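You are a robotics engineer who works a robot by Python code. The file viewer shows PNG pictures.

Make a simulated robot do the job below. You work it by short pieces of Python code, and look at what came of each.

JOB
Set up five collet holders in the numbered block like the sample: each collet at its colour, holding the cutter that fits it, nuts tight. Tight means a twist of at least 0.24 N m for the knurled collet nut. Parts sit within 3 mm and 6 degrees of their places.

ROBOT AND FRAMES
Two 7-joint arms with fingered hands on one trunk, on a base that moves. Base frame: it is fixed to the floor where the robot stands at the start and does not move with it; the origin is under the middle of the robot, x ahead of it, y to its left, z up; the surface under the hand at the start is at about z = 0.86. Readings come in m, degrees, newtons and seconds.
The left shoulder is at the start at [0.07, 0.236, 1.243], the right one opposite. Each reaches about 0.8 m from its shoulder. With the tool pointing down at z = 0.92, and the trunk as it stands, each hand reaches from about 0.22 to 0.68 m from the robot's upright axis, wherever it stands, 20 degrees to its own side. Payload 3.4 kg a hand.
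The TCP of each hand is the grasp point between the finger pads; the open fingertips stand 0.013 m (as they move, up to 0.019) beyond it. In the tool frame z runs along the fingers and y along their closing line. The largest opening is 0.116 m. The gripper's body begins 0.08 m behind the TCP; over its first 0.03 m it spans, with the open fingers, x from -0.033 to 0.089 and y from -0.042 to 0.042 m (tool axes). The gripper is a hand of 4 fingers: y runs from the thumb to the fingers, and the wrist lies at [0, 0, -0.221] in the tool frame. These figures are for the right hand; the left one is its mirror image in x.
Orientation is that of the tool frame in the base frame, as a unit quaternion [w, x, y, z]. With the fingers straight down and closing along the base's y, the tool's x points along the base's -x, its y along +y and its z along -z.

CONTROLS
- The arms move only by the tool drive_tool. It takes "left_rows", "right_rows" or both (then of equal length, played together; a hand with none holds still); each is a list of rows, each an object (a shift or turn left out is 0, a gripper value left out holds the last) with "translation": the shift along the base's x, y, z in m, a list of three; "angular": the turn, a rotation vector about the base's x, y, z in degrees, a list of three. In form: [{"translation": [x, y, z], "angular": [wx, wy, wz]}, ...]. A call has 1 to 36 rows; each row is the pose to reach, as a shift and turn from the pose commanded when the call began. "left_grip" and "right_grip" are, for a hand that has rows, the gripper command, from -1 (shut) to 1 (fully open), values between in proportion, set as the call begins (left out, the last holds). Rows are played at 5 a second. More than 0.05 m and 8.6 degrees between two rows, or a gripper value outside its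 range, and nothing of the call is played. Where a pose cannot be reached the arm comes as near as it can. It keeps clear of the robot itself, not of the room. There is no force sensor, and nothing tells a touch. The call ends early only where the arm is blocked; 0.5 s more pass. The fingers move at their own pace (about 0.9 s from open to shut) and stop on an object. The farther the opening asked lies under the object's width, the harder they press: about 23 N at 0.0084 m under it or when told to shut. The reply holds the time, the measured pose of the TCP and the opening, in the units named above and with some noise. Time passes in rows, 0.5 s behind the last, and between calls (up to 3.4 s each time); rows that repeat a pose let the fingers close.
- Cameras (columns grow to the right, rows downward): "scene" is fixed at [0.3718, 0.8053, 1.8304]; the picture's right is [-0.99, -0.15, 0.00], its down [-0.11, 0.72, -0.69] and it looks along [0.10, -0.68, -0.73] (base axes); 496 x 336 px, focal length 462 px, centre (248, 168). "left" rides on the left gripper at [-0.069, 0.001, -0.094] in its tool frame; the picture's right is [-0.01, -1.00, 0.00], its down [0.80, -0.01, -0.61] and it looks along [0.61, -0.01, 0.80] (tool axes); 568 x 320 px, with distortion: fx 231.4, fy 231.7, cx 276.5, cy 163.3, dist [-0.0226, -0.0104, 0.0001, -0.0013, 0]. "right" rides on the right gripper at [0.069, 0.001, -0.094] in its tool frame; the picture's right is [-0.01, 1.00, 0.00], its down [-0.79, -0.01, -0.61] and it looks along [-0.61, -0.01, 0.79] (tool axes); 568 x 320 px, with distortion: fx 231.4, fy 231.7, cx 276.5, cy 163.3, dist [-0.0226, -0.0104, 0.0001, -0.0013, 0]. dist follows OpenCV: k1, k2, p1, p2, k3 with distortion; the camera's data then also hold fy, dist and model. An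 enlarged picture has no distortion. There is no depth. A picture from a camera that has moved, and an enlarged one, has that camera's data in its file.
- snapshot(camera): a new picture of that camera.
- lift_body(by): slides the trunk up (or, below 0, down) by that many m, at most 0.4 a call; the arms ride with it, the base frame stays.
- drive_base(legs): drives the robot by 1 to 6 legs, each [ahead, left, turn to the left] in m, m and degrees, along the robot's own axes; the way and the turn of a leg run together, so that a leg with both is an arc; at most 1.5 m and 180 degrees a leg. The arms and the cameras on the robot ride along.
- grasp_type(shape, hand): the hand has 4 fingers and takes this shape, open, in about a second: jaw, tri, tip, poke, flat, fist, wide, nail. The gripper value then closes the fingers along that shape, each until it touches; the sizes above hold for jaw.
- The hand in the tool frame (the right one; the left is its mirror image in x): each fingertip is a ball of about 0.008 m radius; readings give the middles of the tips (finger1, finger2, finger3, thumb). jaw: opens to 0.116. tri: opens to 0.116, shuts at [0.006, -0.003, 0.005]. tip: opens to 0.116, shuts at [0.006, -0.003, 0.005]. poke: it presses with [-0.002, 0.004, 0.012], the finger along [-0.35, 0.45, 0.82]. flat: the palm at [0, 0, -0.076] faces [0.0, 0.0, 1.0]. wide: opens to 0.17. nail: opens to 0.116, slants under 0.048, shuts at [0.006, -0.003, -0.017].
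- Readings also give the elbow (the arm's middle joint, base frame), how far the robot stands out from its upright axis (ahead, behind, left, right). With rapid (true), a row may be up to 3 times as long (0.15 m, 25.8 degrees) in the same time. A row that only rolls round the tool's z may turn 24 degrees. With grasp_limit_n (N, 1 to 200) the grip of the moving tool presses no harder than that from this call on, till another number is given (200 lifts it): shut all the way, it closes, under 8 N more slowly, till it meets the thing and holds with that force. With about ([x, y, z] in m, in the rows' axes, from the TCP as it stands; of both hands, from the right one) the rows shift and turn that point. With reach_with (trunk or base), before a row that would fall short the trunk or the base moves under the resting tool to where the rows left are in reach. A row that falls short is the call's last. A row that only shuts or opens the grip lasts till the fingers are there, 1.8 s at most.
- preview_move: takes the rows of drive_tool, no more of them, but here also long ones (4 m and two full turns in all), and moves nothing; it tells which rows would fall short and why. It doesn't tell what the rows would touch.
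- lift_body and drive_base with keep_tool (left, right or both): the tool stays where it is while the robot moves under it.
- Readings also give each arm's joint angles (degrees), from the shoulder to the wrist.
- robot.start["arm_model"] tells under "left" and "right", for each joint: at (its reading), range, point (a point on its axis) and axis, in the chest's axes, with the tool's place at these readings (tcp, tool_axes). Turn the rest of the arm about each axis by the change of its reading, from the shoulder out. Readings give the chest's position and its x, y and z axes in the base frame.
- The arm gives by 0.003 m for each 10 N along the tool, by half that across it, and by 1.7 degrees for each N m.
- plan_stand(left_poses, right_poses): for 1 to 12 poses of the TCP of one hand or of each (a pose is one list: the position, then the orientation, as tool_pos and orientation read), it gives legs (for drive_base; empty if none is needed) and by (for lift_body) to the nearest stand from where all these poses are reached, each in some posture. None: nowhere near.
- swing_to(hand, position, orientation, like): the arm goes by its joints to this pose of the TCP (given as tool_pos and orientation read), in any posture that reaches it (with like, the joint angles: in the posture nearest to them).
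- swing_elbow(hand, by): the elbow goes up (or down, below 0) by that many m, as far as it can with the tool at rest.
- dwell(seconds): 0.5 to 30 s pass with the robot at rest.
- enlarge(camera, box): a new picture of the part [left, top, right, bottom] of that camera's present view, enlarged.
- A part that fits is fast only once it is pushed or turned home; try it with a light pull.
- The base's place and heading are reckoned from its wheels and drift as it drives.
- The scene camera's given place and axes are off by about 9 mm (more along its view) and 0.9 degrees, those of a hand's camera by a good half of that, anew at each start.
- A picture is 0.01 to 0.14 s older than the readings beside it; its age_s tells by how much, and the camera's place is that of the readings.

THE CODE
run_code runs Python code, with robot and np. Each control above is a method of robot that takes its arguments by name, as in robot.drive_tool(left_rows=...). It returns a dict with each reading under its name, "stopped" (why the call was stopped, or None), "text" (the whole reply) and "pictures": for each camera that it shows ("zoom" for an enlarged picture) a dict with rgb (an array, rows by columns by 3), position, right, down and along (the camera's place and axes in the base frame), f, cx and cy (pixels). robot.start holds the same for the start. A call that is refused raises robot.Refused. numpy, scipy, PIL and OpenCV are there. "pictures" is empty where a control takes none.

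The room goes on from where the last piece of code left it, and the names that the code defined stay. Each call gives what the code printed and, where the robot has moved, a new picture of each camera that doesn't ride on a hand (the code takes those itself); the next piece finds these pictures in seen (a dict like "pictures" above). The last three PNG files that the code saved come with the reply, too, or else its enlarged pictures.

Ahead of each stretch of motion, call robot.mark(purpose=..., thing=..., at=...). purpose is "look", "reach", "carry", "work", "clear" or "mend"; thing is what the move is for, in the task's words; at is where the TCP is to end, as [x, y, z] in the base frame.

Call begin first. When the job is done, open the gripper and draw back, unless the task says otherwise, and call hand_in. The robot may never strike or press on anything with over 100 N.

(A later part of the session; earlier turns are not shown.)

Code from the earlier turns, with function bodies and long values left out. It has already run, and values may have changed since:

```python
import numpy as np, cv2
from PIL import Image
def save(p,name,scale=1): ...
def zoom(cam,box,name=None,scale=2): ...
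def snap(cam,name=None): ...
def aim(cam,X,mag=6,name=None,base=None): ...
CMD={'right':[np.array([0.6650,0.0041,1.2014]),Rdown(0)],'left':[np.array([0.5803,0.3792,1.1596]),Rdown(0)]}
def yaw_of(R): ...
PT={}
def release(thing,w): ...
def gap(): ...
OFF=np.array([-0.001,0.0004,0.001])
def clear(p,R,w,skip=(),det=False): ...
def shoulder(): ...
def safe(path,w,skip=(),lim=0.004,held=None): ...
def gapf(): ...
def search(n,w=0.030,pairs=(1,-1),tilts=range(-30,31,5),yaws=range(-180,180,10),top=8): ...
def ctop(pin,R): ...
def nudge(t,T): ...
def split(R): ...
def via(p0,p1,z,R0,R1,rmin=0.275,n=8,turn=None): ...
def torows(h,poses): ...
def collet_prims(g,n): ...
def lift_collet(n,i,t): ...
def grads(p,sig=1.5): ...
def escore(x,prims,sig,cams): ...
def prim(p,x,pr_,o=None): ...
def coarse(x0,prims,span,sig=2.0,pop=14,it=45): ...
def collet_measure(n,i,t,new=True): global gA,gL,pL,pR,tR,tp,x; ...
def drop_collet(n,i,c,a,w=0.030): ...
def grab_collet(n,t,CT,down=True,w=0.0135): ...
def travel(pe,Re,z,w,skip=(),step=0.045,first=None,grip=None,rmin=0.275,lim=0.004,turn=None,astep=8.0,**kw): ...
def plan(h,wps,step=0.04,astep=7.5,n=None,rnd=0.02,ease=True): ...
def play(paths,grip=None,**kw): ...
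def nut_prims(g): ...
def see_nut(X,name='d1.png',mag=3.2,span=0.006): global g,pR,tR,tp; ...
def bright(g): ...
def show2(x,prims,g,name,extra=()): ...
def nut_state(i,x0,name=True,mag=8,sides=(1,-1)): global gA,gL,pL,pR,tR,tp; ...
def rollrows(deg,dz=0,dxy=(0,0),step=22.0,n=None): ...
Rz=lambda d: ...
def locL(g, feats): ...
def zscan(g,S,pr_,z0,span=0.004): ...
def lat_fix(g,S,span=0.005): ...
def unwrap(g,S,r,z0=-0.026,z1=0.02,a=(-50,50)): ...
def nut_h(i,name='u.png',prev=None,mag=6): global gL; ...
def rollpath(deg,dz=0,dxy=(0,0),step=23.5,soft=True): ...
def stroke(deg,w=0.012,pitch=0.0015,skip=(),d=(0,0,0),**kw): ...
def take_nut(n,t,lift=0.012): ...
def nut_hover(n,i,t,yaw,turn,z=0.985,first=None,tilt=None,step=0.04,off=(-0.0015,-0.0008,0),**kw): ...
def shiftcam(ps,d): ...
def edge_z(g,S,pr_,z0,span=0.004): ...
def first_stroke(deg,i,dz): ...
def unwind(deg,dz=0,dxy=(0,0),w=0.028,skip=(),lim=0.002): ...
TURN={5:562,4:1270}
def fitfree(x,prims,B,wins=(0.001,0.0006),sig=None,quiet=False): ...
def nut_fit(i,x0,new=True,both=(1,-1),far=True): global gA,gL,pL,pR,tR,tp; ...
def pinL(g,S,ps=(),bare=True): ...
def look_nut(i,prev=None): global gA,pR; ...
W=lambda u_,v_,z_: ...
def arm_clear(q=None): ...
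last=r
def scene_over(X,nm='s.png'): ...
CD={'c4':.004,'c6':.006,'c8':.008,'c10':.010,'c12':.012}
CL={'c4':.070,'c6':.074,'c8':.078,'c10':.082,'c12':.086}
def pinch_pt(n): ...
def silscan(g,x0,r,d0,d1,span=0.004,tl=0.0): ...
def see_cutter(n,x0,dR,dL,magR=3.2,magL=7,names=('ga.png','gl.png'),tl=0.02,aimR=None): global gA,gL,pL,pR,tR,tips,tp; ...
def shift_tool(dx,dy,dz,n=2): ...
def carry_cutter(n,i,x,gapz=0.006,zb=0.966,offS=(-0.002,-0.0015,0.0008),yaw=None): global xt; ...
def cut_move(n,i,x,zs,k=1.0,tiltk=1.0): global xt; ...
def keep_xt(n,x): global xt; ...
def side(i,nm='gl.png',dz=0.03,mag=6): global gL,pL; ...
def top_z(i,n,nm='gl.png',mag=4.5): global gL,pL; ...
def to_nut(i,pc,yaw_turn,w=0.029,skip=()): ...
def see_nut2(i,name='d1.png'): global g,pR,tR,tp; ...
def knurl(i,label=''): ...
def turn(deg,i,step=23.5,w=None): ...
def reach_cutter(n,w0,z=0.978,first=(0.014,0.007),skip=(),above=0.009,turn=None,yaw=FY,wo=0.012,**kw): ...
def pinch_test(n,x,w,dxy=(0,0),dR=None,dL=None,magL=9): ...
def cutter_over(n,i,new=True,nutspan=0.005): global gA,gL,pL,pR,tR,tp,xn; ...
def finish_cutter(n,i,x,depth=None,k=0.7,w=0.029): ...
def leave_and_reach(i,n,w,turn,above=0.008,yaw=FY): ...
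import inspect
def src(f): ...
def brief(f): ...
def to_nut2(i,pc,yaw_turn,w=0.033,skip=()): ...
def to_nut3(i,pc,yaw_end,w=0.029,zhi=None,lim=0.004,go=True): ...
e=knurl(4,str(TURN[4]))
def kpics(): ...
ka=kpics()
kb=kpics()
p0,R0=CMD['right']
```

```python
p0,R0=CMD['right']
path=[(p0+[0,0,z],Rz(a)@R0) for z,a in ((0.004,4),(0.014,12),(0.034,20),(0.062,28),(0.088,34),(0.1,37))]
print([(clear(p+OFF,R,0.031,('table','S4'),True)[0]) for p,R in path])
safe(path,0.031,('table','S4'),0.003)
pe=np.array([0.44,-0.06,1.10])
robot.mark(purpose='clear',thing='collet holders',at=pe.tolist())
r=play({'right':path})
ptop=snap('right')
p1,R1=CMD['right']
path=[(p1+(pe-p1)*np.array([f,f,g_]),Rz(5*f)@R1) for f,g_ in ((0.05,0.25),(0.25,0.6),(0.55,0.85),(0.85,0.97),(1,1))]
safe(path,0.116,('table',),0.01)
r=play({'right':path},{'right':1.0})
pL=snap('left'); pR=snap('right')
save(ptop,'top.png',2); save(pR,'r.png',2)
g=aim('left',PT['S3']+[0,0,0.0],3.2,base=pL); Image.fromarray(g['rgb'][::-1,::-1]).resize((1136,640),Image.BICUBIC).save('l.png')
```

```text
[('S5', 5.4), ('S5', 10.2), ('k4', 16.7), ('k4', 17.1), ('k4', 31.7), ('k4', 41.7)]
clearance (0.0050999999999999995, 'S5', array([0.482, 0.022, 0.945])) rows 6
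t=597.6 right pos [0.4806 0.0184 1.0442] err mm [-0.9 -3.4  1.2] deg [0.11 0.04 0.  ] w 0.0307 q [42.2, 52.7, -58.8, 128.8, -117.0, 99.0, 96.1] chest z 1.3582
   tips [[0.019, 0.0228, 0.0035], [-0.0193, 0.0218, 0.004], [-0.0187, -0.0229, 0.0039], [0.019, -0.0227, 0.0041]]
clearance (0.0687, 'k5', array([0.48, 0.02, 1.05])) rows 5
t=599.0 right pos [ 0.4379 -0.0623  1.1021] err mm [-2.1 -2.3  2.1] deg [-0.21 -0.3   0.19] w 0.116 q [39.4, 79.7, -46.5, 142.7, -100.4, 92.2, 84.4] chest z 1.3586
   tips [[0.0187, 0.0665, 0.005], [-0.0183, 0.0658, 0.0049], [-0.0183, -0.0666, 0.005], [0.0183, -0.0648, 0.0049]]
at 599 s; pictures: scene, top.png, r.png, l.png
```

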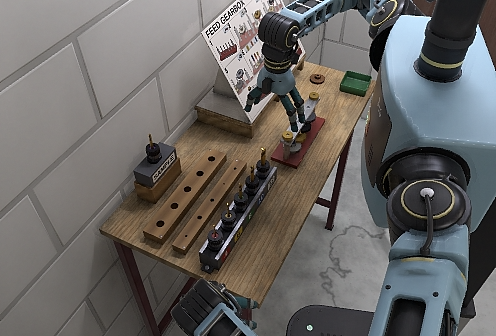

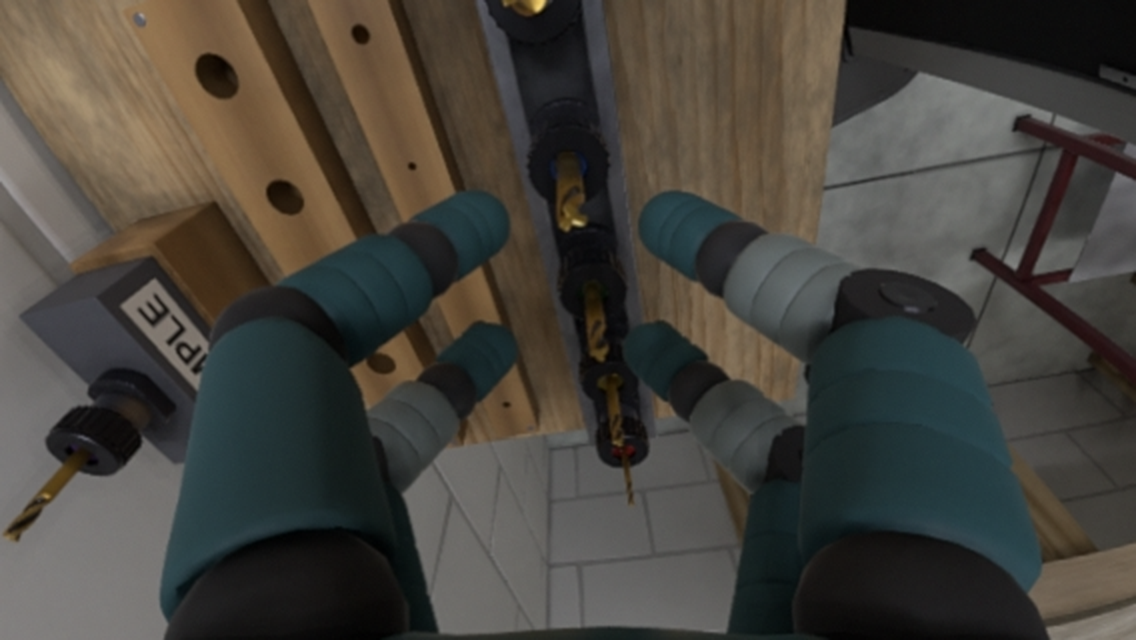

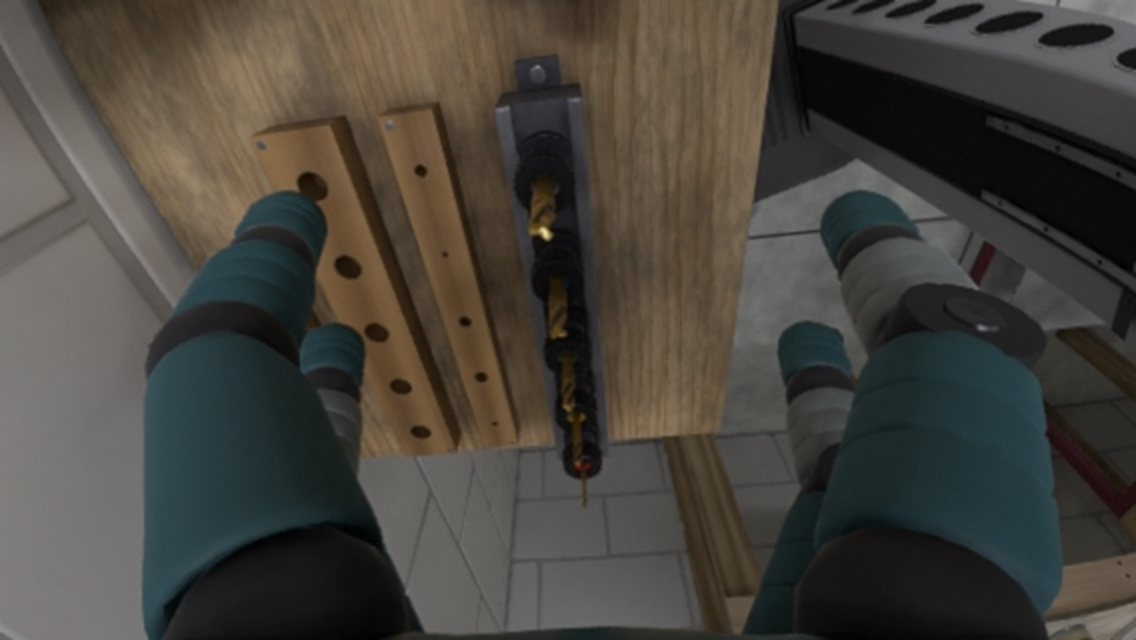

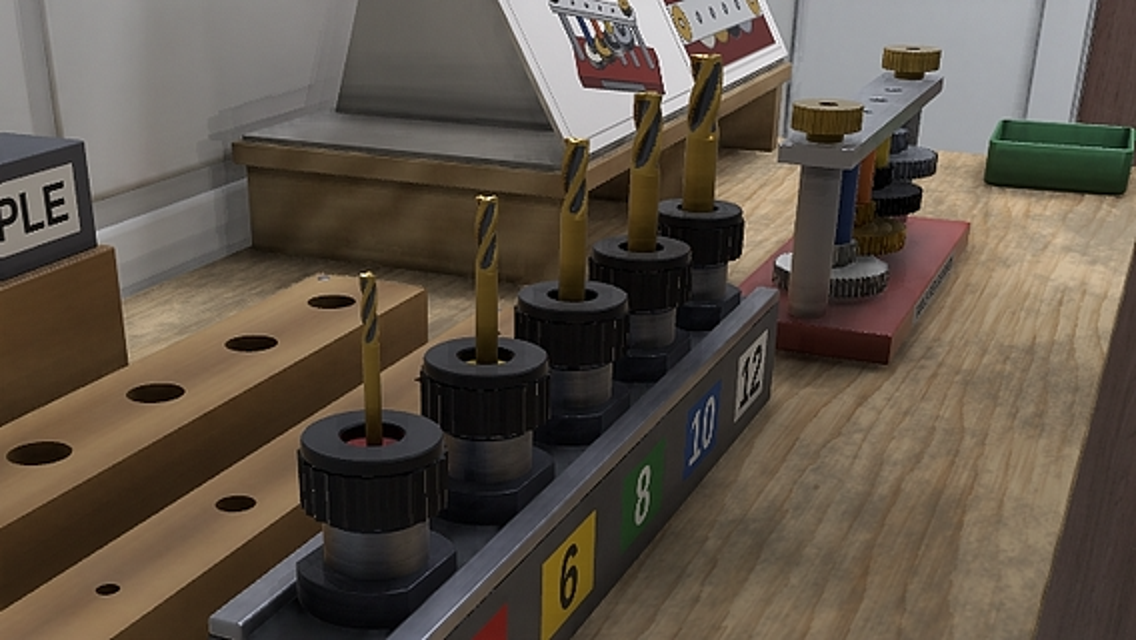

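```python
ims=[]
for i in (1,2,3,4,5):
    nut_h(i,name='n%d.png'%i) if 'name' in inspect.signature(nut_h).parameters else None
    ims.append(np.array(Image.open('n%d.png'%i).convert('RGB')))
Image.fromarray(np.concatenate(ims,1)).save('nuts.png')
pL=snap('left'); tiles=[]
for i,n in zip((1,2,3,4,5),('c4','c6','c8','c10','c12')):
    S=PT['S%d'%i]; g=aim('left',S+[0,0,0.022],4.6 if i<3 else 6,base=pL)
    off=np.array([-0.002,-0.0002,0.0018]); xs=np.r_[S+off+[0,0,0.008],0,0]; xc=np.r_[S+off+[0,0,CL[n]-0.024],0,0]
    curves=[prim(g,xs,('arc',0.0004,0.0169,0,360))[0],prim(g,xc,('arc',0,CD[n]/2,0,360))[0]]
    show2(xc,[(g,('sil',0.028,CL[n]-0.034,CD[n]/2,CD[n]/2,s)) for s in (1,-1)],g,'t.png',curves)
    a=np.array(Image.open('t.png').convert('RGB')); tiles.append(a[:,568-130:568+130])
Image.fromarray(np.concatenate(tiles,1)).save('cut.png')
g=enl=robot.enlarge(camera='scene',box=[120,110,320,290])['pictures']['zoom']; Image.fromarray(g['rgb']).resize((g['rgb'].shape[1]*2,g['rgb'].shape[0]*2),Image.BICUBIC).save('sc.png')
Image.open('nuts.png').save('nuts2.png'); Image.open('cut.png').save('cut2.png'); Image.open('sc.png').save('sc2.png')
```

```text
at 599 s; pictures: sc.png, cut2.png, sc2.png
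```

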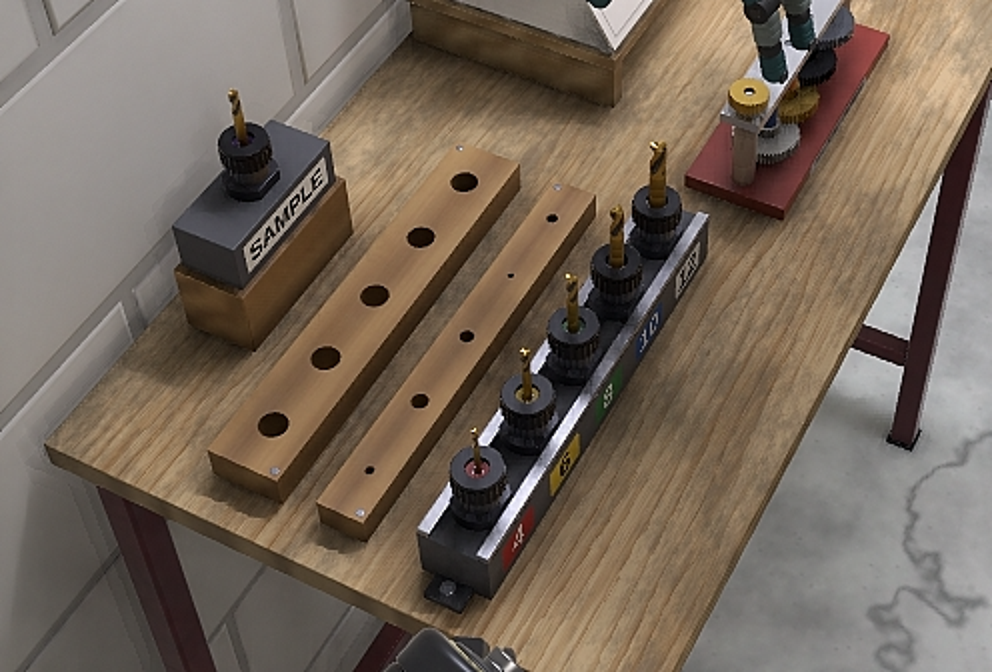

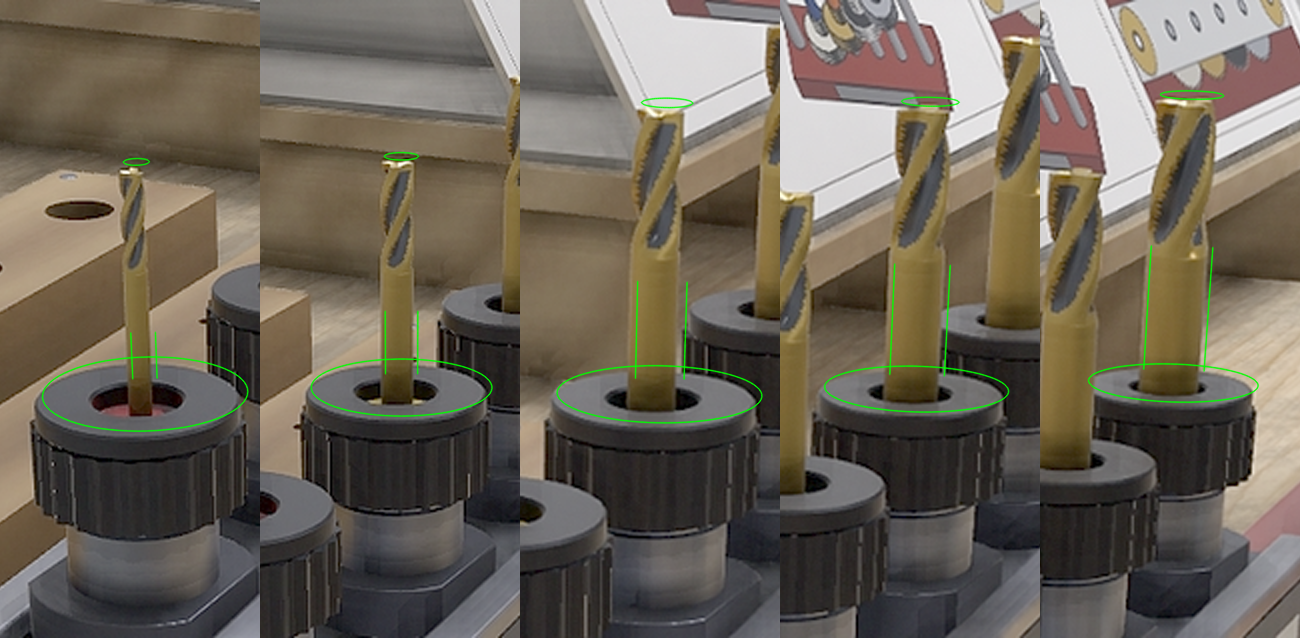

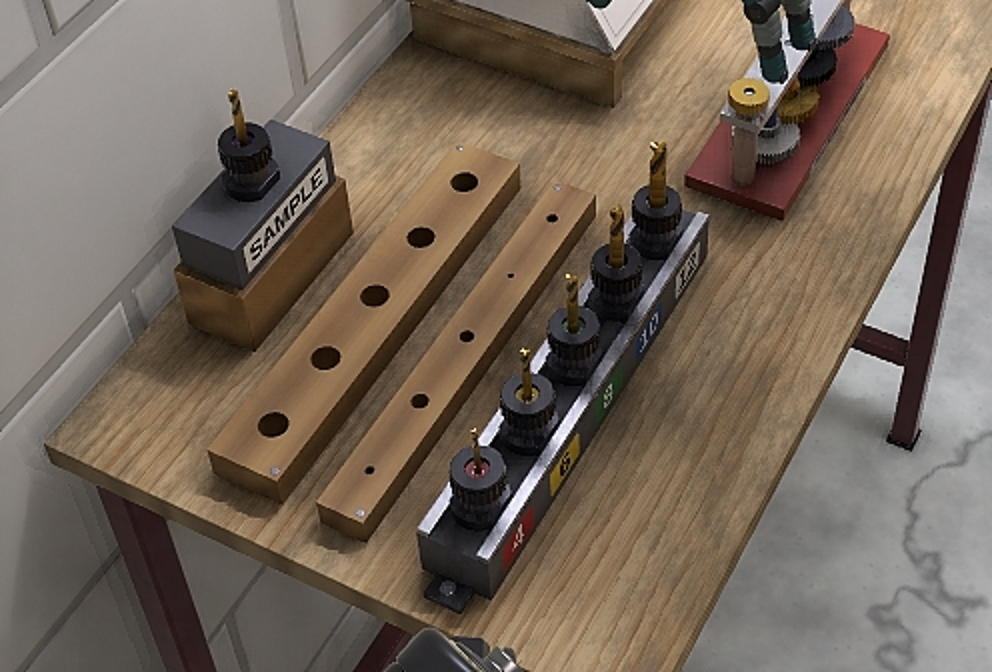

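View nuts.png

```text
The path nuts.png is not an absolute path, it should start with `/`. Maybe you meant /nuts.png?
```

```python
a=np.concatenate([np.array(Image.open('n%d.png'%i).convert('RGB')) for i in (1,2,3,4,5)],1)
Image.fromarray(a).save('nn.png'); print(a.shape)
```

```text
(690, 2400, 3)
at 599 s; pictures: none, as the robot has not moved
```

```python
a=np.concatenate([np.array(Image.open('n%d.png'%i).convert('RGB'))[:,:240] for i in (1,2,3,4,5)],1)
Image.fromarray(a).save('nn2.png'); print(a.shape)
```

```text
(690, 1200, 3)
at 599 s; pictures: nn2.png
```

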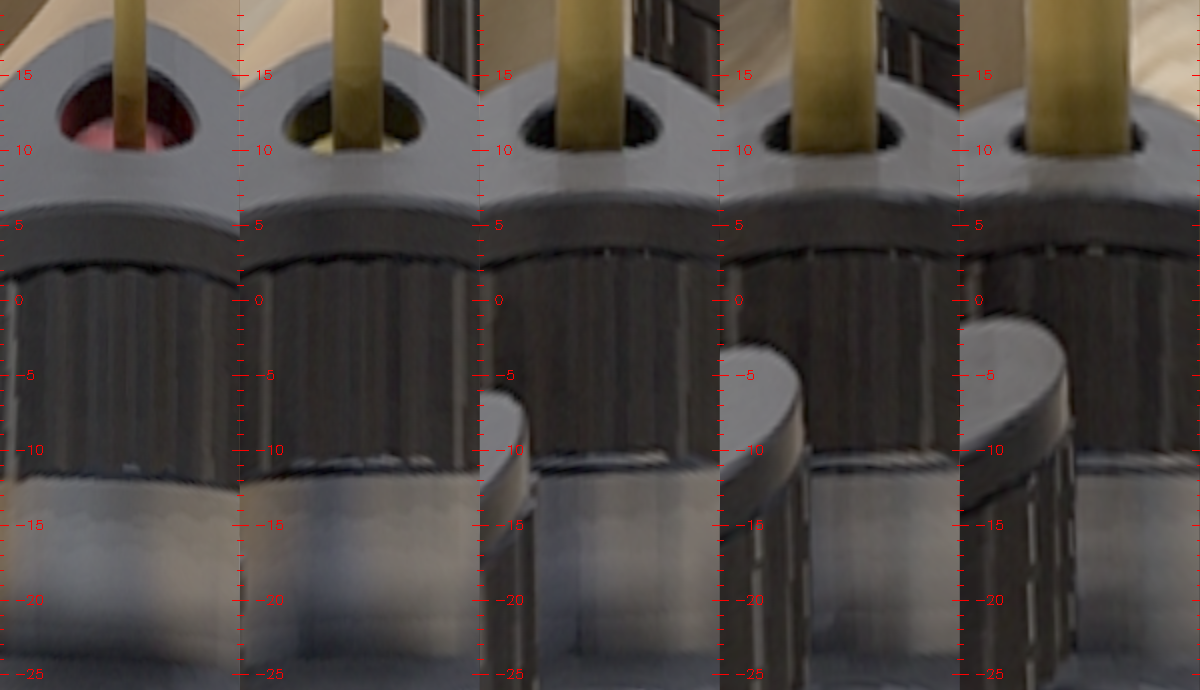

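Request:
hand_in()

```text
Handed in.
```

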